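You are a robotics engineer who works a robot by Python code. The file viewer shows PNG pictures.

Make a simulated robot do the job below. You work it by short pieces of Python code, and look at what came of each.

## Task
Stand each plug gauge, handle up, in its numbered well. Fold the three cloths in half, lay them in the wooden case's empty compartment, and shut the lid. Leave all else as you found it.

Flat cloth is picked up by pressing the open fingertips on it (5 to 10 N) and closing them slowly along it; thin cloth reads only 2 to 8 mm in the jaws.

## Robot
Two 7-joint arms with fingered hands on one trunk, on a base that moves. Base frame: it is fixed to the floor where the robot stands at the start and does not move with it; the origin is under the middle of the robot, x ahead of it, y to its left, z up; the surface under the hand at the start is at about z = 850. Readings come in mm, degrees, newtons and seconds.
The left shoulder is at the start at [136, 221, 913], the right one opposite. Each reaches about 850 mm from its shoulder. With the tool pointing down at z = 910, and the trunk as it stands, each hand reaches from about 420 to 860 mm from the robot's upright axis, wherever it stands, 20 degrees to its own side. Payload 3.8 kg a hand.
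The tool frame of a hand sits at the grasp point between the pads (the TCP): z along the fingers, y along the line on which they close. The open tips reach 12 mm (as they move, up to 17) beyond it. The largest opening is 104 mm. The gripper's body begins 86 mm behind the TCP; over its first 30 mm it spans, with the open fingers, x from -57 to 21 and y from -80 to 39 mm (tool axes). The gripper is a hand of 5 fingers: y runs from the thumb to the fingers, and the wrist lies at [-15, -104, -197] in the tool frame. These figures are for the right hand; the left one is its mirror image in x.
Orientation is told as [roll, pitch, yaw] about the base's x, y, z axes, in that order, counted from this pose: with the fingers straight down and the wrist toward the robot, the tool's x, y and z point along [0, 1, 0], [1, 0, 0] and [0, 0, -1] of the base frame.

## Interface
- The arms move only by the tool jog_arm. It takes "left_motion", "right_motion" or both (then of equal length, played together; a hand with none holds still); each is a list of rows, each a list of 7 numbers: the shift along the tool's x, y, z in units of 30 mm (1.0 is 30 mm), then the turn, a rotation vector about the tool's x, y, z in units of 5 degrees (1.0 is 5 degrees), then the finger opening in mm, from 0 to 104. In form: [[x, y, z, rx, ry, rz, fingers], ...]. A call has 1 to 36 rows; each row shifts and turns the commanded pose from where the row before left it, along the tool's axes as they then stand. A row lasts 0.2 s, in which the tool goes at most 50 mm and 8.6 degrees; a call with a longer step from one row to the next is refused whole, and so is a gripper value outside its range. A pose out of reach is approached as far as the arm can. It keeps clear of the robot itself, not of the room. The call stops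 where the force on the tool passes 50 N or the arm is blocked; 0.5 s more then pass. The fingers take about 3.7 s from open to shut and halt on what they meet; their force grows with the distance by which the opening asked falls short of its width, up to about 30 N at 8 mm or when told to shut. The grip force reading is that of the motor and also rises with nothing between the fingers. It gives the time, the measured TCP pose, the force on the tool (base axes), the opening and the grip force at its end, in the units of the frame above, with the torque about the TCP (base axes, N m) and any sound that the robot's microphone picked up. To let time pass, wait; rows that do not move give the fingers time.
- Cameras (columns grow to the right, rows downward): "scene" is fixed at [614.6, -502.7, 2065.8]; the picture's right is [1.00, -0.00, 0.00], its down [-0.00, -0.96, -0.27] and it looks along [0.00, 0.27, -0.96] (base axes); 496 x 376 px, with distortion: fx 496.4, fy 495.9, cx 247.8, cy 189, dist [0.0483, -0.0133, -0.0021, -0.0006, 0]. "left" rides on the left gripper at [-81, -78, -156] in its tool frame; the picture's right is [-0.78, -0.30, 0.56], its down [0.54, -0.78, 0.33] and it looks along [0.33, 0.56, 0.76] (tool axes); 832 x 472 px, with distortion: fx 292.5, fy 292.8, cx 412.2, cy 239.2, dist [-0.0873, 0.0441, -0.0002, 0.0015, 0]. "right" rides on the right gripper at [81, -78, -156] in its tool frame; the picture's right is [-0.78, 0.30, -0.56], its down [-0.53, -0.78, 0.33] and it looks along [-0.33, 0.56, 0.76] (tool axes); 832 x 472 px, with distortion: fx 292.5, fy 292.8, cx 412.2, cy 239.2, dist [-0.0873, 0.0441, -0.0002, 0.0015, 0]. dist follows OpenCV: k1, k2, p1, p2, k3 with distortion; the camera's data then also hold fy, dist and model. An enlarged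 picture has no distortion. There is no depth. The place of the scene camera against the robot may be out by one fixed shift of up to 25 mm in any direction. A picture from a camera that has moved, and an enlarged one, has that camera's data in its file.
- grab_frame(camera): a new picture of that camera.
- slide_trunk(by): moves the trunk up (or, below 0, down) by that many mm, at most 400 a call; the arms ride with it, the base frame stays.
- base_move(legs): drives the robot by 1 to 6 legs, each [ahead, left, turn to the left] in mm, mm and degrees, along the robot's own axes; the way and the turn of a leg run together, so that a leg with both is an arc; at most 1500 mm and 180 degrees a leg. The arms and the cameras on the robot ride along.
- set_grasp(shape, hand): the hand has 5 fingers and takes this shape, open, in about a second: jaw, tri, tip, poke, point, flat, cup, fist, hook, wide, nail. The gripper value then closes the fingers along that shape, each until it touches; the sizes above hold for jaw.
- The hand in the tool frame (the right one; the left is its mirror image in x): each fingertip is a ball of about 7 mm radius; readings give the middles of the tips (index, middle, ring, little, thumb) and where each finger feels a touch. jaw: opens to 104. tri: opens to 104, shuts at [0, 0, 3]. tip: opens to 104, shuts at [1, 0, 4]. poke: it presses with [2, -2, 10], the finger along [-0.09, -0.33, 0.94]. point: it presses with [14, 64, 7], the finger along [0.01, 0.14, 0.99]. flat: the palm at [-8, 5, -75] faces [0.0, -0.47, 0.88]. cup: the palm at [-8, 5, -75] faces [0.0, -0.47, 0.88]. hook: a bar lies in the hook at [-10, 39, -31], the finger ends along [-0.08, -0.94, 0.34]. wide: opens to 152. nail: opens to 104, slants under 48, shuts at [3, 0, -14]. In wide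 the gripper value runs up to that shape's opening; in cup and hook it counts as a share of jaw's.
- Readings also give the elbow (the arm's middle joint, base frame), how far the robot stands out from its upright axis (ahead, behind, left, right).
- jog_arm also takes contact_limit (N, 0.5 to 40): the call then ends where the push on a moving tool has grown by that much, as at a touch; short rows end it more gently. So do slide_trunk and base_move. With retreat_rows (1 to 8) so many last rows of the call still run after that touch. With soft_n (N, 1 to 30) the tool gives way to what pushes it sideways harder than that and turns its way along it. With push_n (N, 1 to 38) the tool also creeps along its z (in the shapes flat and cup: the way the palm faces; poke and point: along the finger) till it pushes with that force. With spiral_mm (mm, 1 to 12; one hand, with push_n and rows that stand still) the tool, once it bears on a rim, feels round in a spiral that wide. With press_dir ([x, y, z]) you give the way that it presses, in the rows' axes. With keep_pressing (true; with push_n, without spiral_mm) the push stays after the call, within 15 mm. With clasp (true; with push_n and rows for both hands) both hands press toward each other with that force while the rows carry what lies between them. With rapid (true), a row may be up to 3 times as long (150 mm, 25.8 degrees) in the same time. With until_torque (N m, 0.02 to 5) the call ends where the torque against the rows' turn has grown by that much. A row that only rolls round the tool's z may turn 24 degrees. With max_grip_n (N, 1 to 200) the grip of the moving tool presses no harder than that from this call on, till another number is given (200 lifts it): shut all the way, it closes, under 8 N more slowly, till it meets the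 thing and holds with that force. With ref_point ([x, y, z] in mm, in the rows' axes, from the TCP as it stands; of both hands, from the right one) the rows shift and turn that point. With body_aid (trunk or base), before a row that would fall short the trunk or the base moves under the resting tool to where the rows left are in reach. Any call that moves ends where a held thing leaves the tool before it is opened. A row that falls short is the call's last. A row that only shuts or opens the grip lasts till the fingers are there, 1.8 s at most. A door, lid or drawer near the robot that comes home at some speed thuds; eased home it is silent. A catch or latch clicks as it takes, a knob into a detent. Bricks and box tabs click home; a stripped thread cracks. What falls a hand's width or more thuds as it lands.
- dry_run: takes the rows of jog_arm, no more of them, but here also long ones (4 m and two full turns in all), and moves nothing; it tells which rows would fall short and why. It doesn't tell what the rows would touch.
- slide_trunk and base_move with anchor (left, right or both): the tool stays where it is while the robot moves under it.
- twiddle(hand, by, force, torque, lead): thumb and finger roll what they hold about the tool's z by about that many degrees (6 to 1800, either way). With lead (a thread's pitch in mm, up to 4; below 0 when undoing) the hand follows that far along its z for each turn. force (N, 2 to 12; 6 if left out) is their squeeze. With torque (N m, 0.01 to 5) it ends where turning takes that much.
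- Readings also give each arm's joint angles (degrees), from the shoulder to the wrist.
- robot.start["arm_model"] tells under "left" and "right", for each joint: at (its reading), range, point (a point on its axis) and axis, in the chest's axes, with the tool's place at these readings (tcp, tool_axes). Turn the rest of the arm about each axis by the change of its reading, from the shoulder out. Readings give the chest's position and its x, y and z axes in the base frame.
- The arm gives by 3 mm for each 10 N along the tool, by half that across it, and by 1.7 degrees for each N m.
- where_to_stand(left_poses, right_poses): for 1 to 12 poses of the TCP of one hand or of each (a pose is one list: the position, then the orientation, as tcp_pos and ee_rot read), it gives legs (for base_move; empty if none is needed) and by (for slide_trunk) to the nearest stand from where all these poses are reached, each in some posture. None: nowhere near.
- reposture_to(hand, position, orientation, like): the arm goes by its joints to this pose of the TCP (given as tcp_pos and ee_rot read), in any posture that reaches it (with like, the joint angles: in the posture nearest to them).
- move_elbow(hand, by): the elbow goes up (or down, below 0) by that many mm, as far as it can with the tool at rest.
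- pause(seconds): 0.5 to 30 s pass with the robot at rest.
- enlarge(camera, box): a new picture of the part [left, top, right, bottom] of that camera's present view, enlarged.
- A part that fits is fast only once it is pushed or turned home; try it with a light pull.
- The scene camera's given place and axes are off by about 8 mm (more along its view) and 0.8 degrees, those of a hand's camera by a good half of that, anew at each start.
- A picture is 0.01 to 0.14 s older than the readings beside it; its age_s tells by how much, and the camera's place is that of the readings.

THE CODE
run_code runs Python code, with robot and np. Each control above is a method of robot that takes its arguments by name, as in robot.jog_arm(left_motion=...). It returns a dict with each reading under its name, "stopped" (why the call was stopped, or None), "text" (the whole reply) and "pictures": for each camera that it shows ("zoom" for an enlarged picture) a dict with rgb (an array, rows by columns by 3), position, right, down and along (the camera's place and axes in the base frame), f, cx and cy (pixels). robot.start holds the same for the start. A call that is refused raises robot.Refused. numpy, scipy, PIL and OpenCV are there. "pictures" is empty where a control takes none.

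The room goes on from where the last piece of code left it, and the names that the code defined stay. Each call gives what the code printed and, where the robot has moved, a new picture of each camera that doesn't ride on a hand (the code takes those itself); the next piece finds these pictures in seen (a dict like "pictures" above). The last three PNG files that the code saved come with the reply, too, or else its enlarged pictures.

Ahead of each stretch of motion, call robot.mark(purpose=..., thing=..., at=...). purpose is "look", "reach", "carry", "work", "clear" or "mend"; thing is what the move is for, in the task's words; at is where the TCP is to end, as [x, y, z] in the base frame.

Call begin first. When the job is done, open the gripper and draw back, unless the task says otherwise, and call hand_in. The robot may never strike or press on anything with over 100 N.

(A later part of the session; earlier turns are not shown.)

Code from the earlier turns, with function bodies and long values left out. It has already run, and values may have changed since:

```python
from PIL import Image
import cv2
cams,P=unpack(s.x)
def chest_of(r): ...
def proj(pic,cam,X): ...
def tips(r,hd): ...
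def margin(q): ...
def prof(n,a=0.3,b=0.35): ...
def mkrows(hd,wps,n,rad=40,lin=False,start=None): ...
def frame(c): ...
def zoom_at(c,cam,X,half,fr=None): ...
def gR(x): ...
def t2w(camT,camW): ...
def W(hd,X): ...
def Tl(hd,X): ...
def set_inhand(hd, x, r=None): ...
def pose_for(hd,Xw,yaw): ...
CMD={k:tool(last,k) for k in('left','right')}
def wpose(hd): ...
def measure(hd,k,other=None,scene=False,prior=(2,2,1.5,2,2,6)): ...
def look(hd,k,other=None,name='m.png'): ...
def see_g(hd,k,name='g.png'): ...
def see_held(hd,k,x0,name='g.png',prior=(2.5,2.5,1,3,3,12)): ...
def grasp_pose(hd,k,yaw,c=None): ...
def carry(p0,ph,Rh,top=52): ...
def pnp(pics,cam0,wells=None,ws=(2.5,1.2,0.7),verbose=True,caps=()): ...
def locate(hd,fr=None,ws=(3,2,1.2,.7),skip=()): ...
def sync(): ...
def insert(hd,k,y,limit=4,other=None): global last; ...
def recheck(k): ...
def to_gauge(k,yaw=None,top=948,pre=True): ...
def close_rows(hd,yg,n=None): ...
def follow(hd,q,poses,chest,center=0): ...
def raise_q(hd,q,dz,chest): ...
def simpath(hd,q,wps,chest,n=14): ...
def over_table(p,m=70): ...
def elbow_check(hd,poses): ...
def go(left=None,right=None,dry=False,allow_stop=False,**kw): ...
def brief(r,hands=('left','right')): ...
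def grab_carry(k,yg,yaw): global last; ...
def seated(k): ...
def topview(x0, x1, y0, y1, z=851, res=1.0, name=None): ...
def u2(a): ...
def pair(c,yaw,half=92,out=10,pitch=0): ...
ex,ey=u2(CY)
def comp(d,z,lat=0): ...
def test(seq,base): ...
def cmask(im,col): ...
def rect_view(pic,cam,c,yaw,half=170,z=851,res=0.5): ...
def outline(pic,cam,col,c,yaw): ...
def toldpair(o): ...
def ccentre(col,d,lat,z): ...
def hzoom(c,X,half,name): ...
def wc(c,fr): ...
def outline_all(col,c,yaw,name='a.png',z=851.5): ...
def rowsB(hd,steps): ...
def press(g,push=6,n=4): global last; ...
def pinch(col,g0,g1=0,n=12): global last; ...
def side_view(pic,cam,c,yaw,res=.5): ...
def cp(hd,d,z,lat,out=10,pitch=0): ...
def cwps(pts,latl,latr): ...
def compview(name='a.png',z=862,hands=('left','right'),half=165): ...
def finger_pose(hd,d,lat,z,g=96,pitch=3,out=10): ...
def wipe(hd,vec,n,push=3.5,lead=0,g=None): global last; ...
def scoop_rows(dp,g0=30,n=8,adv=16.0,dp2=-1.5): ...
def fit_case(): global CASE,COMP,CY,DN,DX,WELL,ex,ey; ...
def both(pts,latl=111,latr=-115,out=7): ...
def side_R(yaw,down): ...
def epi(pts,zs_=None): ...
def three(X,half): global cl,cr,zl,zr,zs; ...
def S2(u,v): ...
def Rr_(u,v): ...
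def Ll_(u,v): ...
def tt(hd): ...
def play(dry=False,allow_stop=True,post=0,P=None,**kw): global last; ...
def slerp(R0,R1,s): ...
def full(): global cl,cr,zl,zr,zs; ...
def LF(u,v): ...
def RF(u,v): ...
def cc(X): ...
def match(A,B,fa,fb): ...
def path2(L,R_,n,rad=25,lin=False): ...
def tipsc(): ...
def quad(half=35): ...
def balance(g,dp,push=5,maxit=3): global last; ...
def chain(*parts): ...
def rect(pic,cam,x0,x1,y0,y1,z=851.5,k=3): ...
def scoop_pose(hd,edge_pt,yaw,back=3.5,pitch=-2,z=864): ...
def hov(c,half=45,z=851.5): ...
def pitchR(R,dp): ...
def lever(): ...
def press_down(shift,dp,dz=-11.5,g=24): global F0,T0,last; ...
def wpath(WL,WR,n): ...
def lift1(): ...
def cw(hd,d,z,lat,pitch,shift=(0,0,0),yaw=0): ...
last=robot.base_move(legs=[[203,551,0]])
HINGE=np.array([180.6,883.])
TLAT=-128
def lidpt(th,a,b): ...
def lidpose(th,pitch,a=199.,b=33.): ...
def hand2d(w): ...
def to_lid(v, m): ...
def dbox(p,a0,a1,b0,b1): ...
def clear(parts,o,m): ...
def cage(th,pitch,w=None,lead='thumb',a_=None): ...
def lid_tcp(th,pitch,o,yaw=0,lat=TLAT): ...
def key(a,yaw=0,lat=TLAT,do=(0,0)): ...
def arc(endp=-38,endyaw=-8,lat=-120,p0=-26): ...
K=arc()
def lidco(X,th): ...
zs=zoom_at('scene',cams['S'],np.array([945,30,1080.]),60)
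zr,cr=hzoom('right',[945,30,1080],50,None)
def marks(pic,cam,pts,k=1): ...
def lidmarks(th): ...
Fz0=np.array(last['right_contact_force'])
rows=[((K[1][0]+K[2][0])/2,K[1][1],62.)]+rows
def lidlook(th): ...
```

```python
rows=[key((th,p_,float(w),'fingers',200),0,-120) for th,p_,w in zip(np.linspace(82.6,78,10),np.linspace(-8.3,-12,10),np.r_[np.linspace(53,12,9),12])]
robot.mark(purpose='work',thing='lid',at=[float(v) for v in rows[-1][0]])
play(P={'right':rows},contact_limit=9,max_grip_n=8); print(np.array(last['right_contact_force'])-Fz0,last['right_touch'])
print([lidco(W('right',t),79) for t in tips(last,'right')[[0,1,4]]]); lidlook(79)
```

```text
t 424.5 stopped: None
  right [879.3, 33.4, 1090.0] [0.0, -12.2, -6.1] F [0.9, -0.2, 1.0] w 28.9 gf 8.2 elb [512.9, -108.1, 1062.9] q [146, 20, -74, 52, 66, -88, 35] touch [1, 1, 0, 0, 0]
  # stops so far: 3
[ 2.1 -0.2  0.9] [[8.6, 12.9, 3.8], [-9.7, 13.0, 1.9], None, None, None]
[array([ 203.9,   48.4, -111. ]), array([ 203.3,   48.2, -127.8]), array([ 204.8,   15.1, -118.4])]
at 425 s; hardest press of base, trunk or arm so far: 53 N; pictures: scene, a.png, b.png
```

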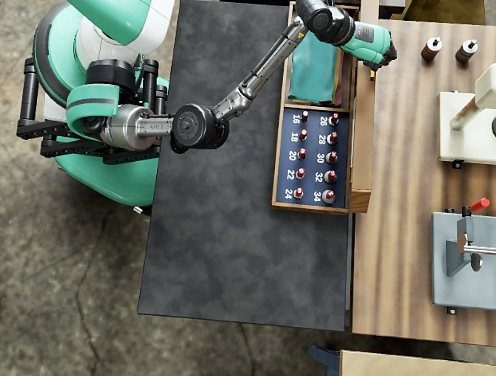

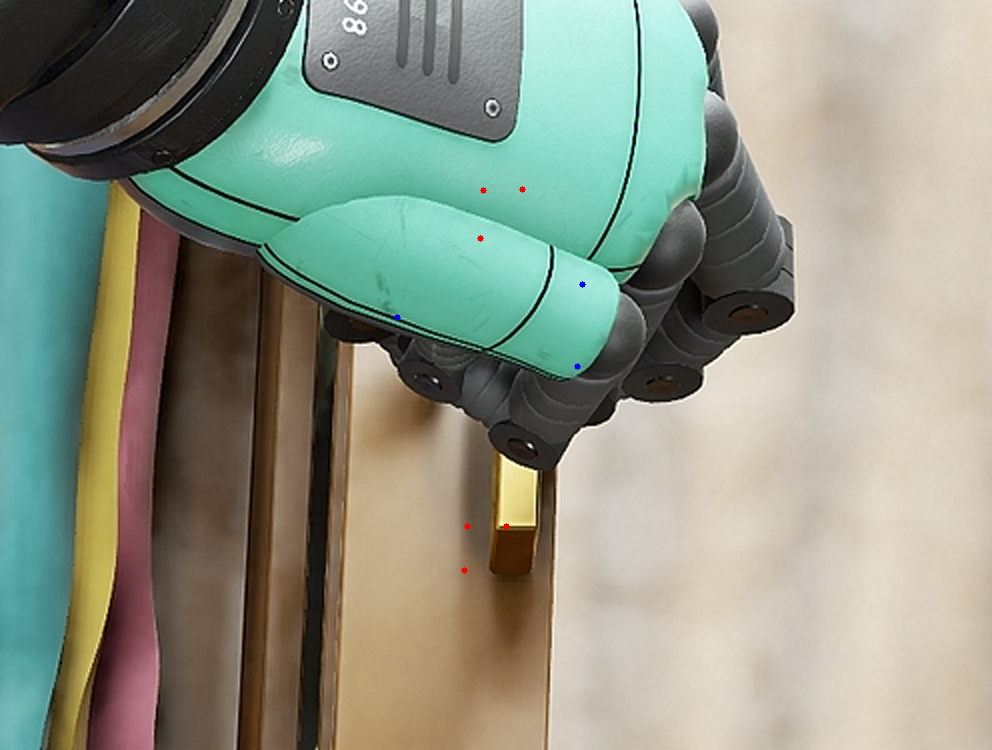

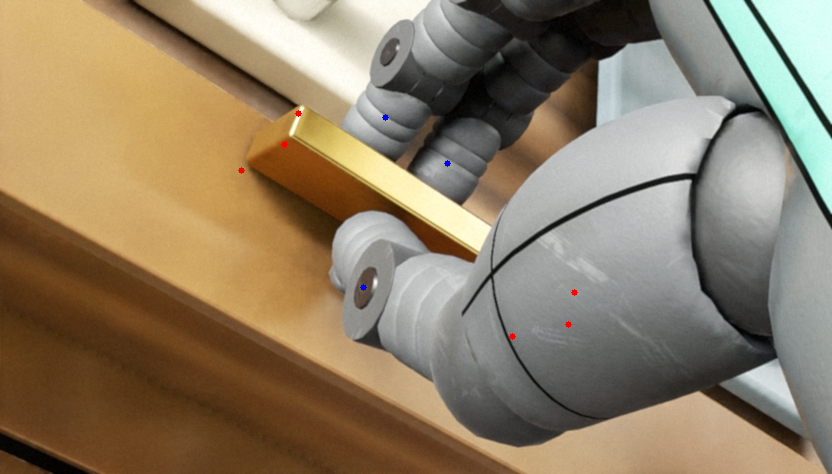

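```python
def arcrow(th,da=-2.0,db=0): return key((th,np.interp(th,[0,30,55,76],[-38,-34,-27,-13])),np.interp(th,[0,30],[-8,0]),-120,(da,db))
ths=76-(76-35)*prof(11); rows=[arcrow(t) for t in ths]
print([r_[2] for r_ in rows])
robot.mark(purpose='work',thing='lid',at=[float(v) for v in rows[-1][0]])
play(P={'right':rows}); print(np.array(last['right_contact_force'])-Fz0,last['right_touch'])
print([lidco(W('right',t),35) for t in tips(last,'right')[[0,1,4]]]); lidlook(35)
```

```text
[11.0, 11.0, 12.0, 13.0, 14.0, 15.0, 17.0, 17.0, 18.0, 18.0, 18.0]
t 427.9 stopped: None
  right [750.3, 48.7, 1032.0] [0.1, -33.4, -6.6] F [-8.5, 0.8, 7.8] w 18.5 gf 0.0 elb [460.8, -233.9, 1014.1] q [142, 49, -76, 118, 52, -90, 69] touch [0, 1, 0, 0, 1]
  # stops so far: 3
[-7.3  0.8  7.7] [None, [-14.1, 10.5, 8.5], None, None, [0.1, -6.5, -1.1]]
[array([ 191.6,   54.2, -111.2]), array([ 195.3,   52.2, -129.8]), array([ 204.8,   30.6, -118.6])]
at 428 s; hardest press of base, trunk or arm so far: 53 N; pictures: scene, a.png, b.png
```

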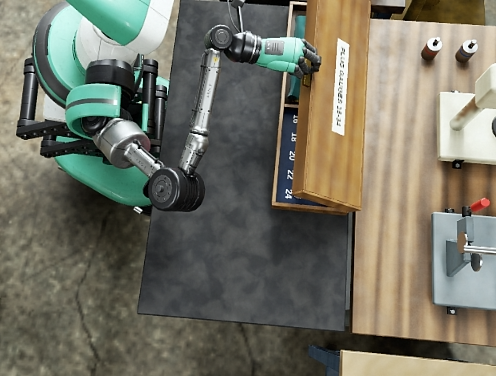

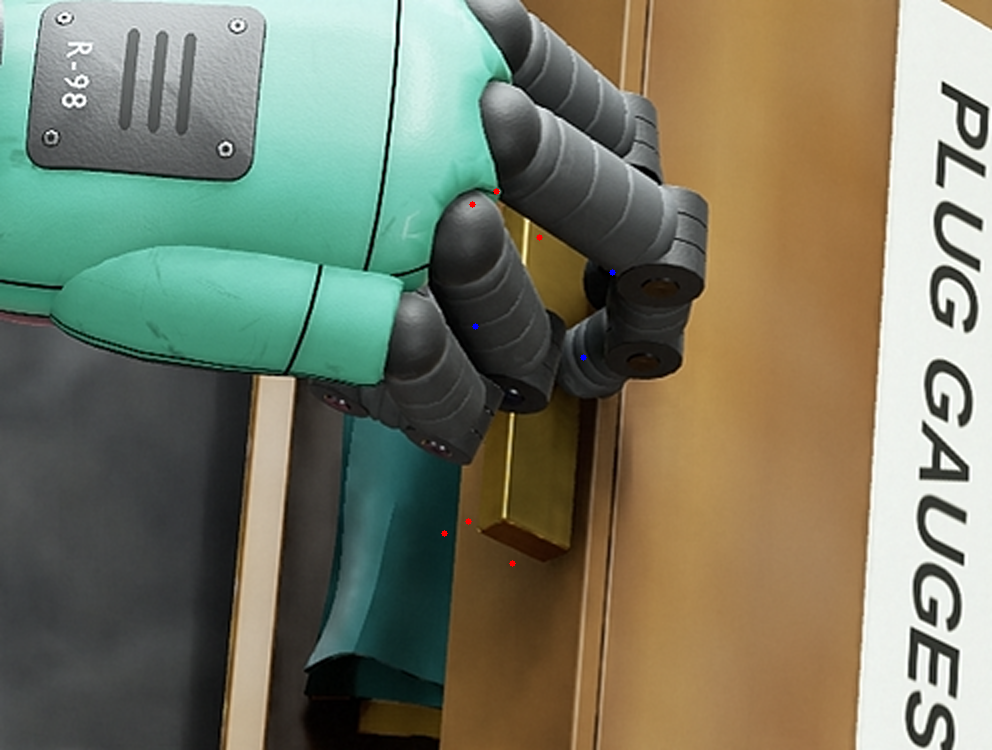

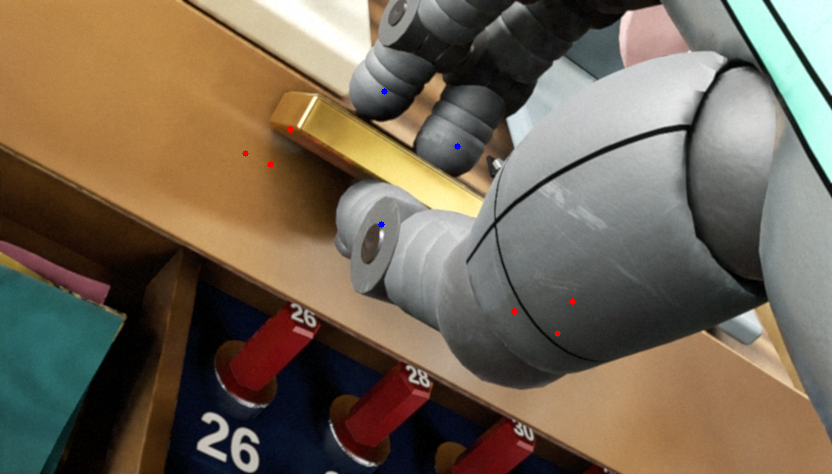

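```python
def arcrow2(th,extra,da=0.5):
    p,R,w=arcrow(th,da); return (p+R[:,1]*extra/2,R,w+extra)
rows=[arcrow2(36,4,1.5),arcrow2(35.5,8,1.5)]+[arcrow2(t,np.interp(t,[10,25,35],[0,4,8])) for t in 35-(35-10)*prof(8)]
print([r_[2] for r_ in rows])
robot.mark(purpose='work',thing='lid',at=[float(v) for v in rows[-1][0]])
play(P={'right':rows}); print(np.array(last['right_contact_force'])-Fz0,last['right_touch'])
print([lidco(W('right',t),10) for t in tips(last,'right')[[0,1,4]]]); lidlook(10)
```

```text
[22.0, 26.0, np.float64(26.49597478116392), np.float64(25.263617133663903), np.float64(24.53140706314976), np.float64(26.188932169646968), np.float64(27.02359296386076), np.float64(28.948934753119996), np.float64(30.26637239694173), np.float64(31.0)]
t 430.5 stopped: None
  right [718.4, 51.9, 948.4] [0.0, -36.1, -11.3] F [-3.9, 0.3, -2.3] w 32.8 gf 0.0 elb [463.0, -243.1, 989.1] q [136, 51, -82, 133, 41, -98, 84] touch [0, 0, 0, 0, 1]
  # stops so far: 3
[-2.7  0.3 -2.4] [None, None, None, None, [0.0, -22.4, -1.8]]
[array([ 162.5,   48.6, -112.4]), array([ 163.7,   49. , -129.8]), array([ 196.1,   13.6, -118.5])]
at 430 s; hardest press of base, trunk or arm so far: 53 N; pictures: scene, a.png, b.png
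```

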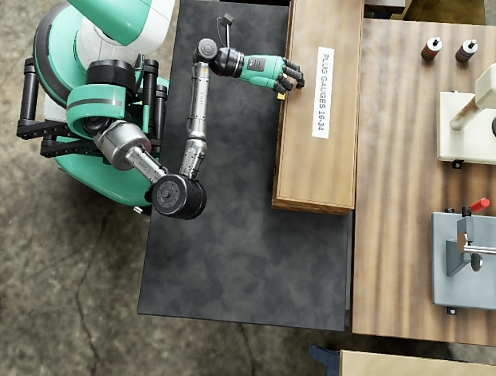

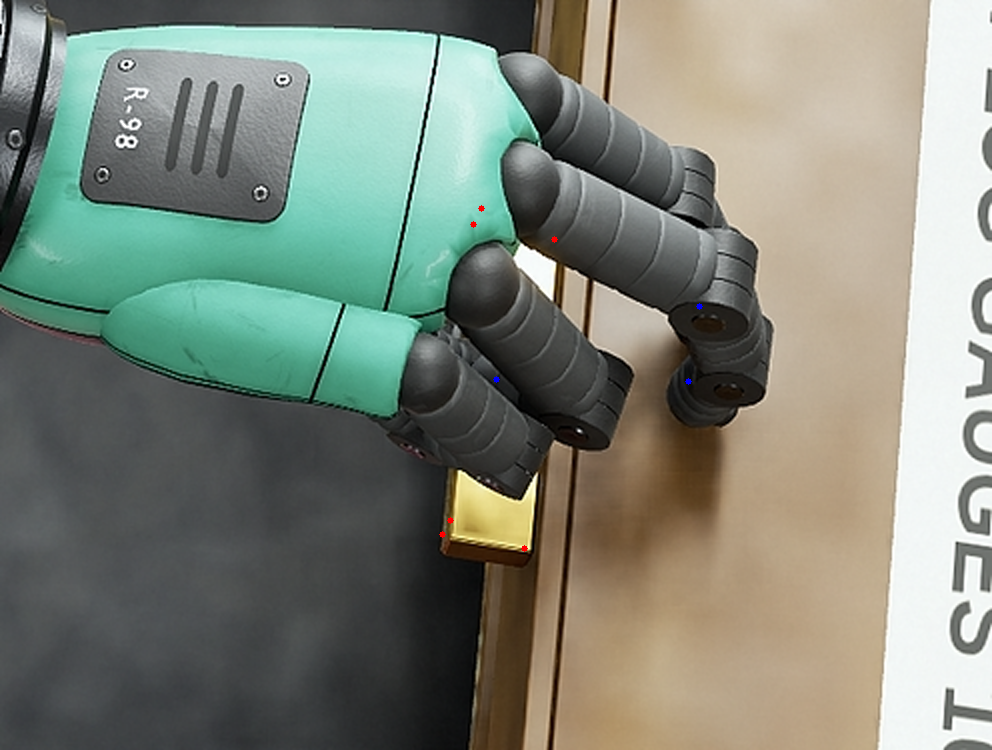

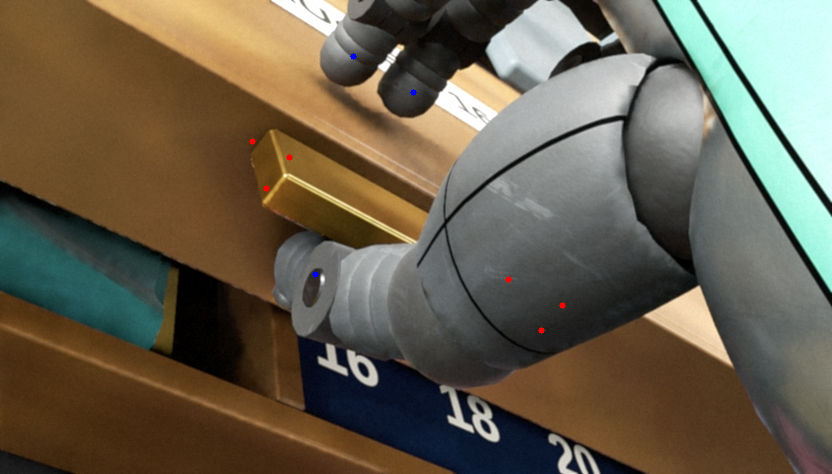

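```python
rows=[arcrow2(t,0,2.0) for t in(8.5,7,5.5,4,2.8,1.8,1.0,0.3)]
p,R,w=rows[-1]; rows+=[(p-[0,0,2.0*k],R,w) for k in range(1,6)]
print([r_[2] for r_ in rows])
robot.mark(purpose='work',thing='lid',at=[float(v) for v in rows[-2][0]])
play(P={'right':rows},contact_limit=10); print(np.array(last['right_contact_force'])-Fz0,last['right_touch'])
print([l for l in last['text'].split('\n') if not l.startswith(('left','right','chest'))])
print([lidco(W('right',t),0) for t in tips(last,'right')[[0,1,4]]]); lidlook(0)
Image.fromarray(frame('left')['rgb']).save('c.png')
```

```text
[33.0, 35.0, 37.0, 39.0, 40.0, 42.0, 43.0, 44.0, 44.0, 44.0, 44.0, 44.0, 44.0]
t 433.6 stopped: None
  right [710.4, 54.0, 915.7] [0.1, -38.7, -14.0] F [-2.2, 1.5, 6.7] w 44.9 gf 0.0 elb [471.0, -238.0, 980.1] q [133, 50, -87, 137, 33, -102, 91] touch [1, 1, 0, 0, 0]
  # stops so far: 3
[-1.   1.5  6.6] [[8.0, 25.4, 9.4], [-8.4, 29.6, 11.4], None, None, None]
['clock: 433.6', 'trunk travel left (down, up): [-35.0, 422.0]', 'robot x, y, heading: [133.7, 185.5, 0.3]', 'stands out: [620.0, 380.0, 490.0, 470.0]', 'hardest press of base, trunk or arm so far: 53 N', 'stops so far: 3']
[array([ 153.8,   48.4, -113.3]), array([ 154.9,   50.1, -131.1]), array([ 201.7,   12.6, -116. ])]
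at 434 s; hardest press of base, trunk or arm so far: 53 N; pictures: scene, a.png, b.png, c.png
```

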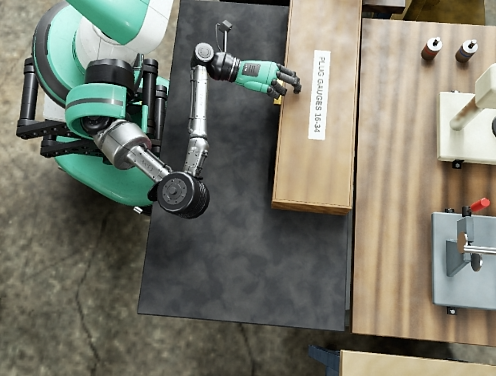

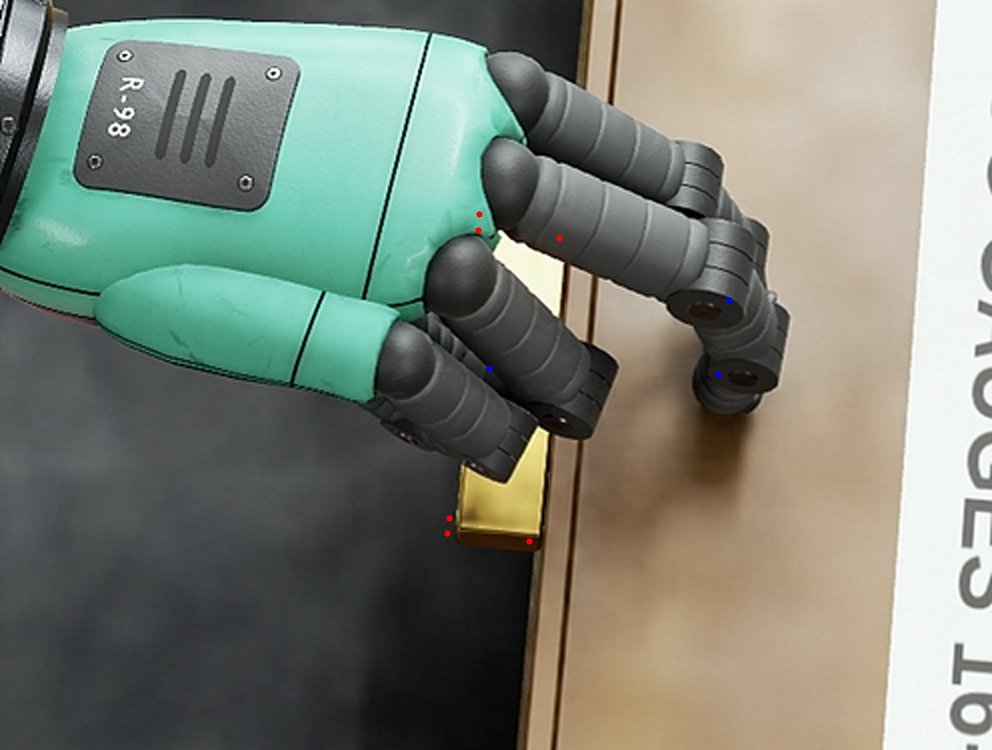

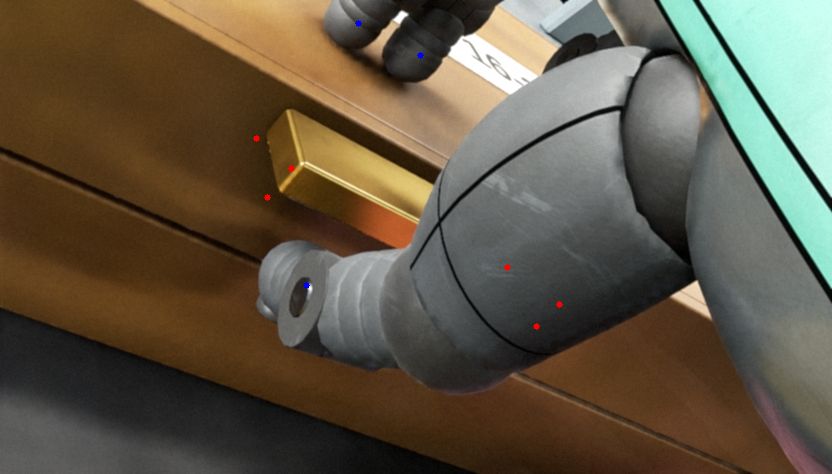

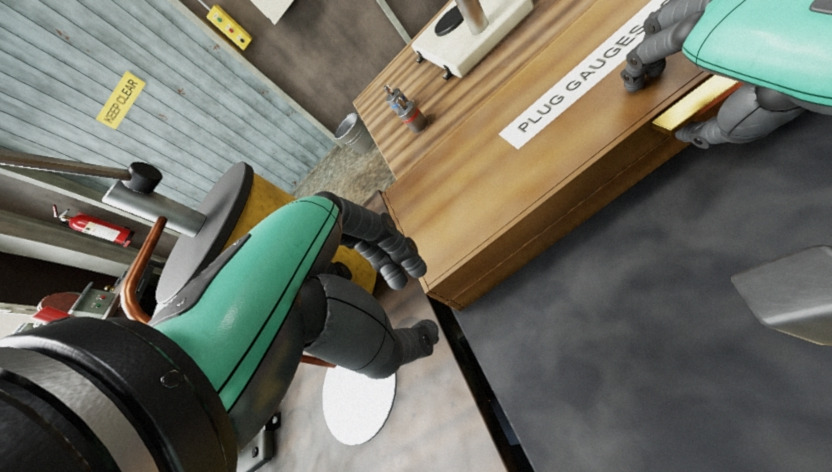

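```python
sync(); p,R=CMD['right']; pe,Re=cp('right',-70,1010,-125,7,-8)
wp=[(p-8*ex+[0,0,3],R,60),(p-22*ex+[0,0,5],pitchR(R,3),60),(p-34*ex+[0,0,35],slerp(R,Re,.5),60),(pe,Re,60)]
rows,poses,_g=mkrows('right',wp,11,rad=6)
print([lidco(W('right',q+Rq@np.array([0,-37.5,3])),0).round().tolist() for q,Rq in poses])
if go(right=wp,n=11,rad=6,dry=True):
    robot.mark(purpose='clear',thing='lid',at=[float(v) for v in pe])
    go(right=wp,n=11,rad=6,allow_stop=True)
    print([l for l in last['text'].split('\n') if not l.startswith(('left','right','chest'))])
    fs=frame('scene'); Image.fromarray(fs['rgb']).resize((992,752),Image.LANCZOS).save('a.png')
    z1,c1=hzoom('left',comp(-8,885,60),90,None); z2,c2=hzoom('right',comp(-8,885,-40),90,None)
    Image.fromarray(np.vstack([z1['rgb'],z2['rgb']])).save('b.png')
    z3=zoom_at('scene',cams['S'],comp(85,890,-400),90); Image.fromarray(z3['rgb']).resize((992,750),Image.LANCZOS).save('c.png')
```

```text
[[212.0, 8.0, -115.0], [222.0, 11.0, -115.0], [233.0, 18.0, -116.0], [239.0, 30.0, -117.0], [244.0, 43.0, -118.0], [252.0, 58.0, -120.0], [263.0, 77.0, -123.0], [273.0, 94.0, -126.0], [280.0, 108.0, -127.0], [284.0, 116.0, -128.0], [286.0, 120.0, -129.0]]
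n 11 ['every row is in reach']
  sim right elbow min over table 981 margin 5 err 0.2 end elbow [ 454. -235. 1024.] [ 143.   49.  -66.  118.   84. -105.   64.]
t 436.2 stopped: None
  right [643.1, 55.0, 1008.5] [-1.1, -7.2, 1.1] F [-0.7, -0.2, 0.3] w 61.8 gf 0.1 elb [456.0, -235.1, 1022.1] q [142, 48, -66, 117, 84, -105, 64] touch []
  # stops so far: 3
   right told-target [ 2.2 -1.3 -2.1]
['clock: 436.2', 'trunk travel left (down, up): [-35.0, 422.0]', 'robot x, y, heading: [133.7, 185.5, 0.3]', 'stands out: [590.0, 380.0, 490.0, 490.0]', 'hardest press of base, trunk or arm so far: 53 N', 'stops so far: 3']
at 436 s; hardest press of base, trunk or arm so far: 53 N; pictures: scene, a.png, b.png, c.png
```

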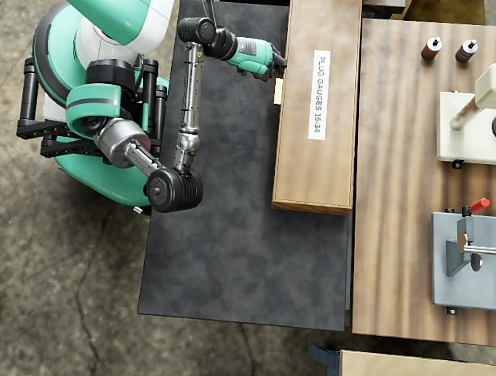

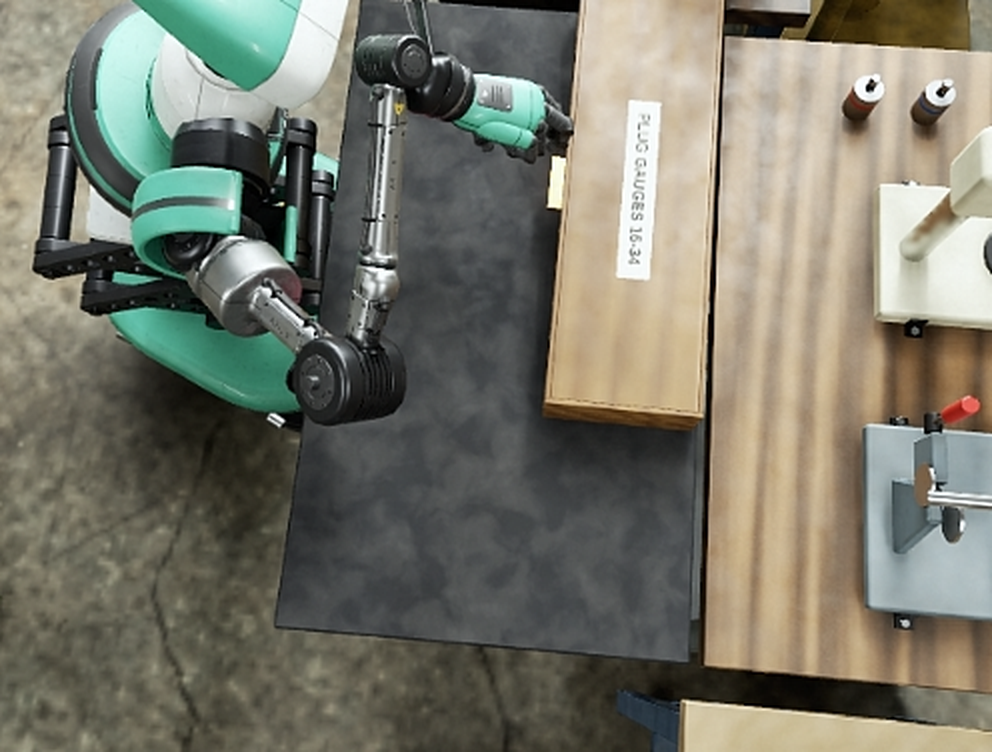

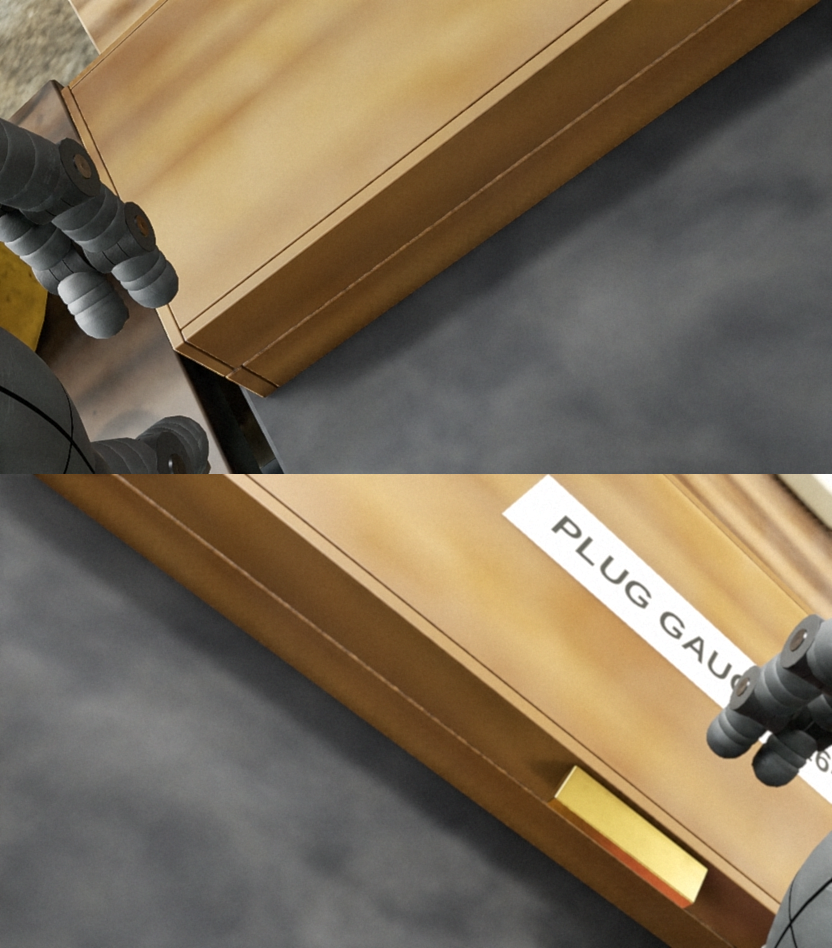

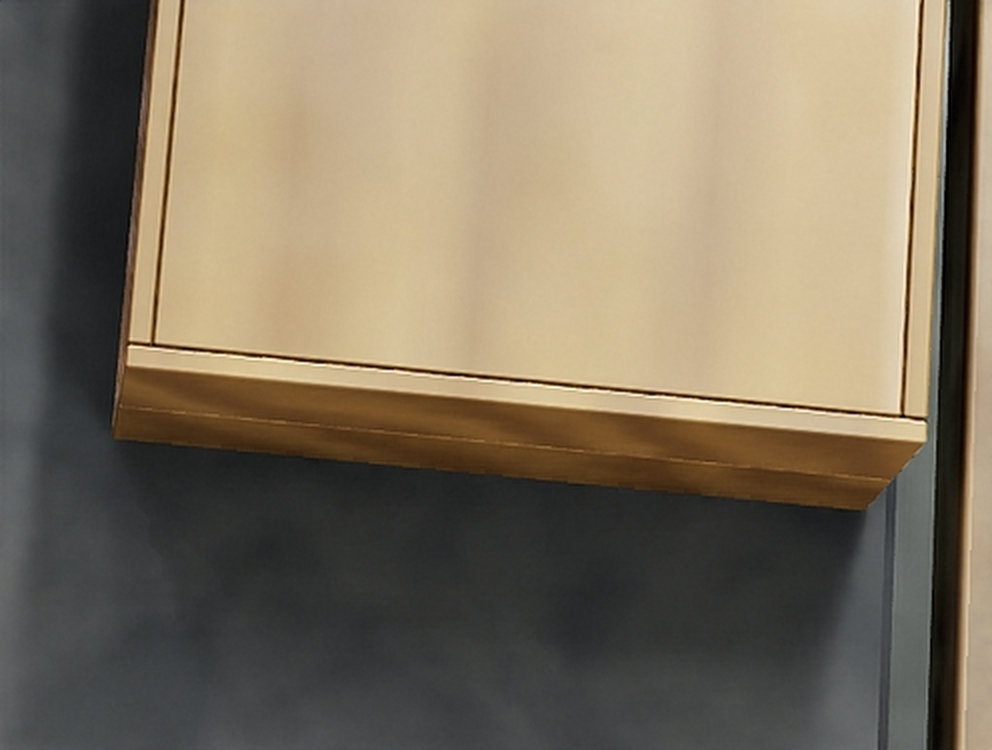

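```python
a0=robot.start['pictures']['scene']['rgb']; a1=frame('scene')['rgb']
Image.fromarray(np.hstack([a0,a1])).resize((1736,658),Image.LANCZOS).save('a.png'); brief(last)
```

```text
t 436.2 stopped: None
  left [663.8, 307.0, 1013.5] [0.9, -8.2, -13.2] F [0.9, -0.4, 0.1] w 28.6 gf 0.0 elb [473.0, 603.2, 995.0] q [133, 46, -56, 113, 81, -101, 50] touch []
  right [643.1, 55.0, 1008.5] [-1.1, -7.2, 1.1] F [-0.7, -0.2, 0.3] w 61.8 gf 0.1 elb [456.0, -235.1, 1022.1] q [142, 48, -66, 117, 84, -105, 64] touch []
  # stops so far: 3
at 436 s; hardest press of base, trunk or arm so far: 53 N; pictures: a.png
```

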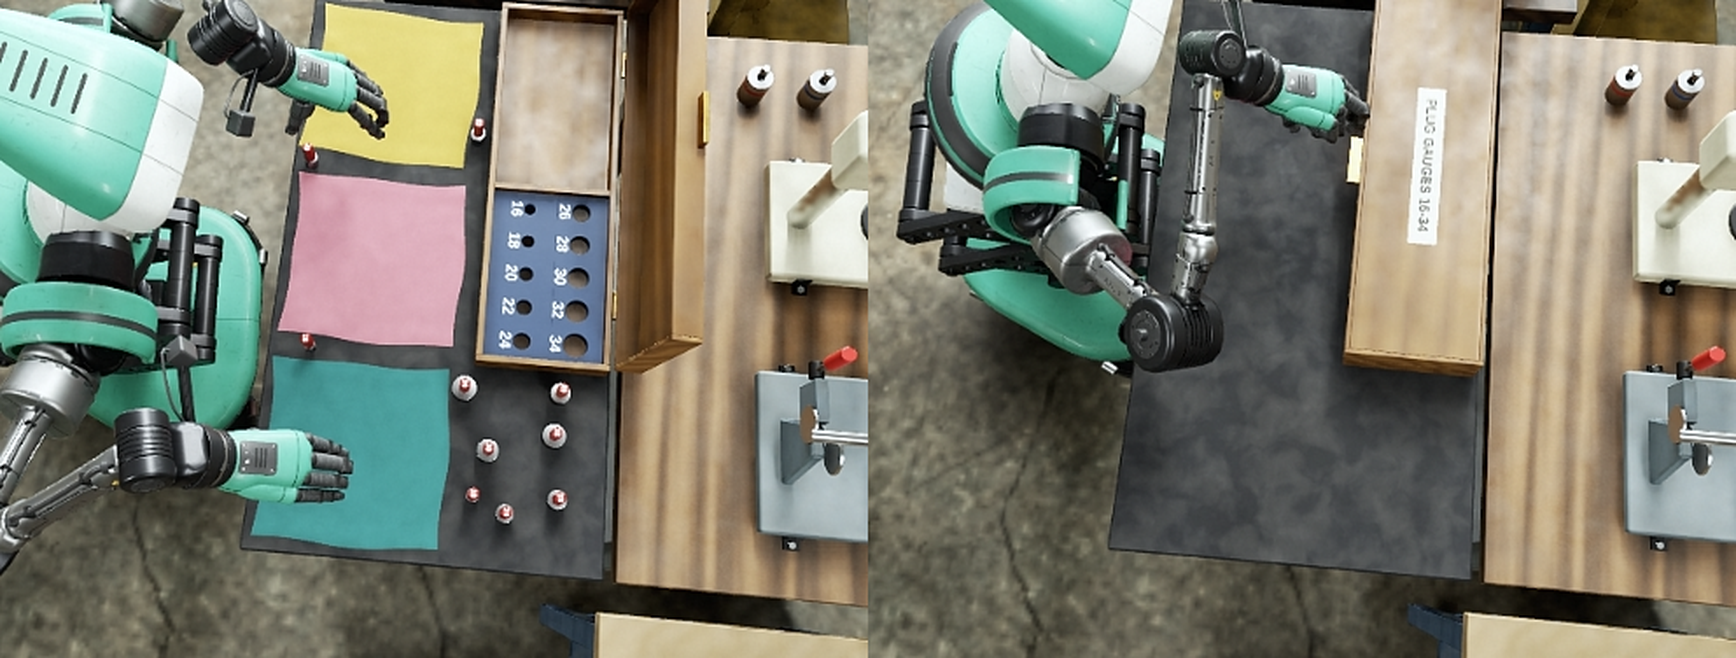

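Request:
hand_in()

```text
Handed in.
```

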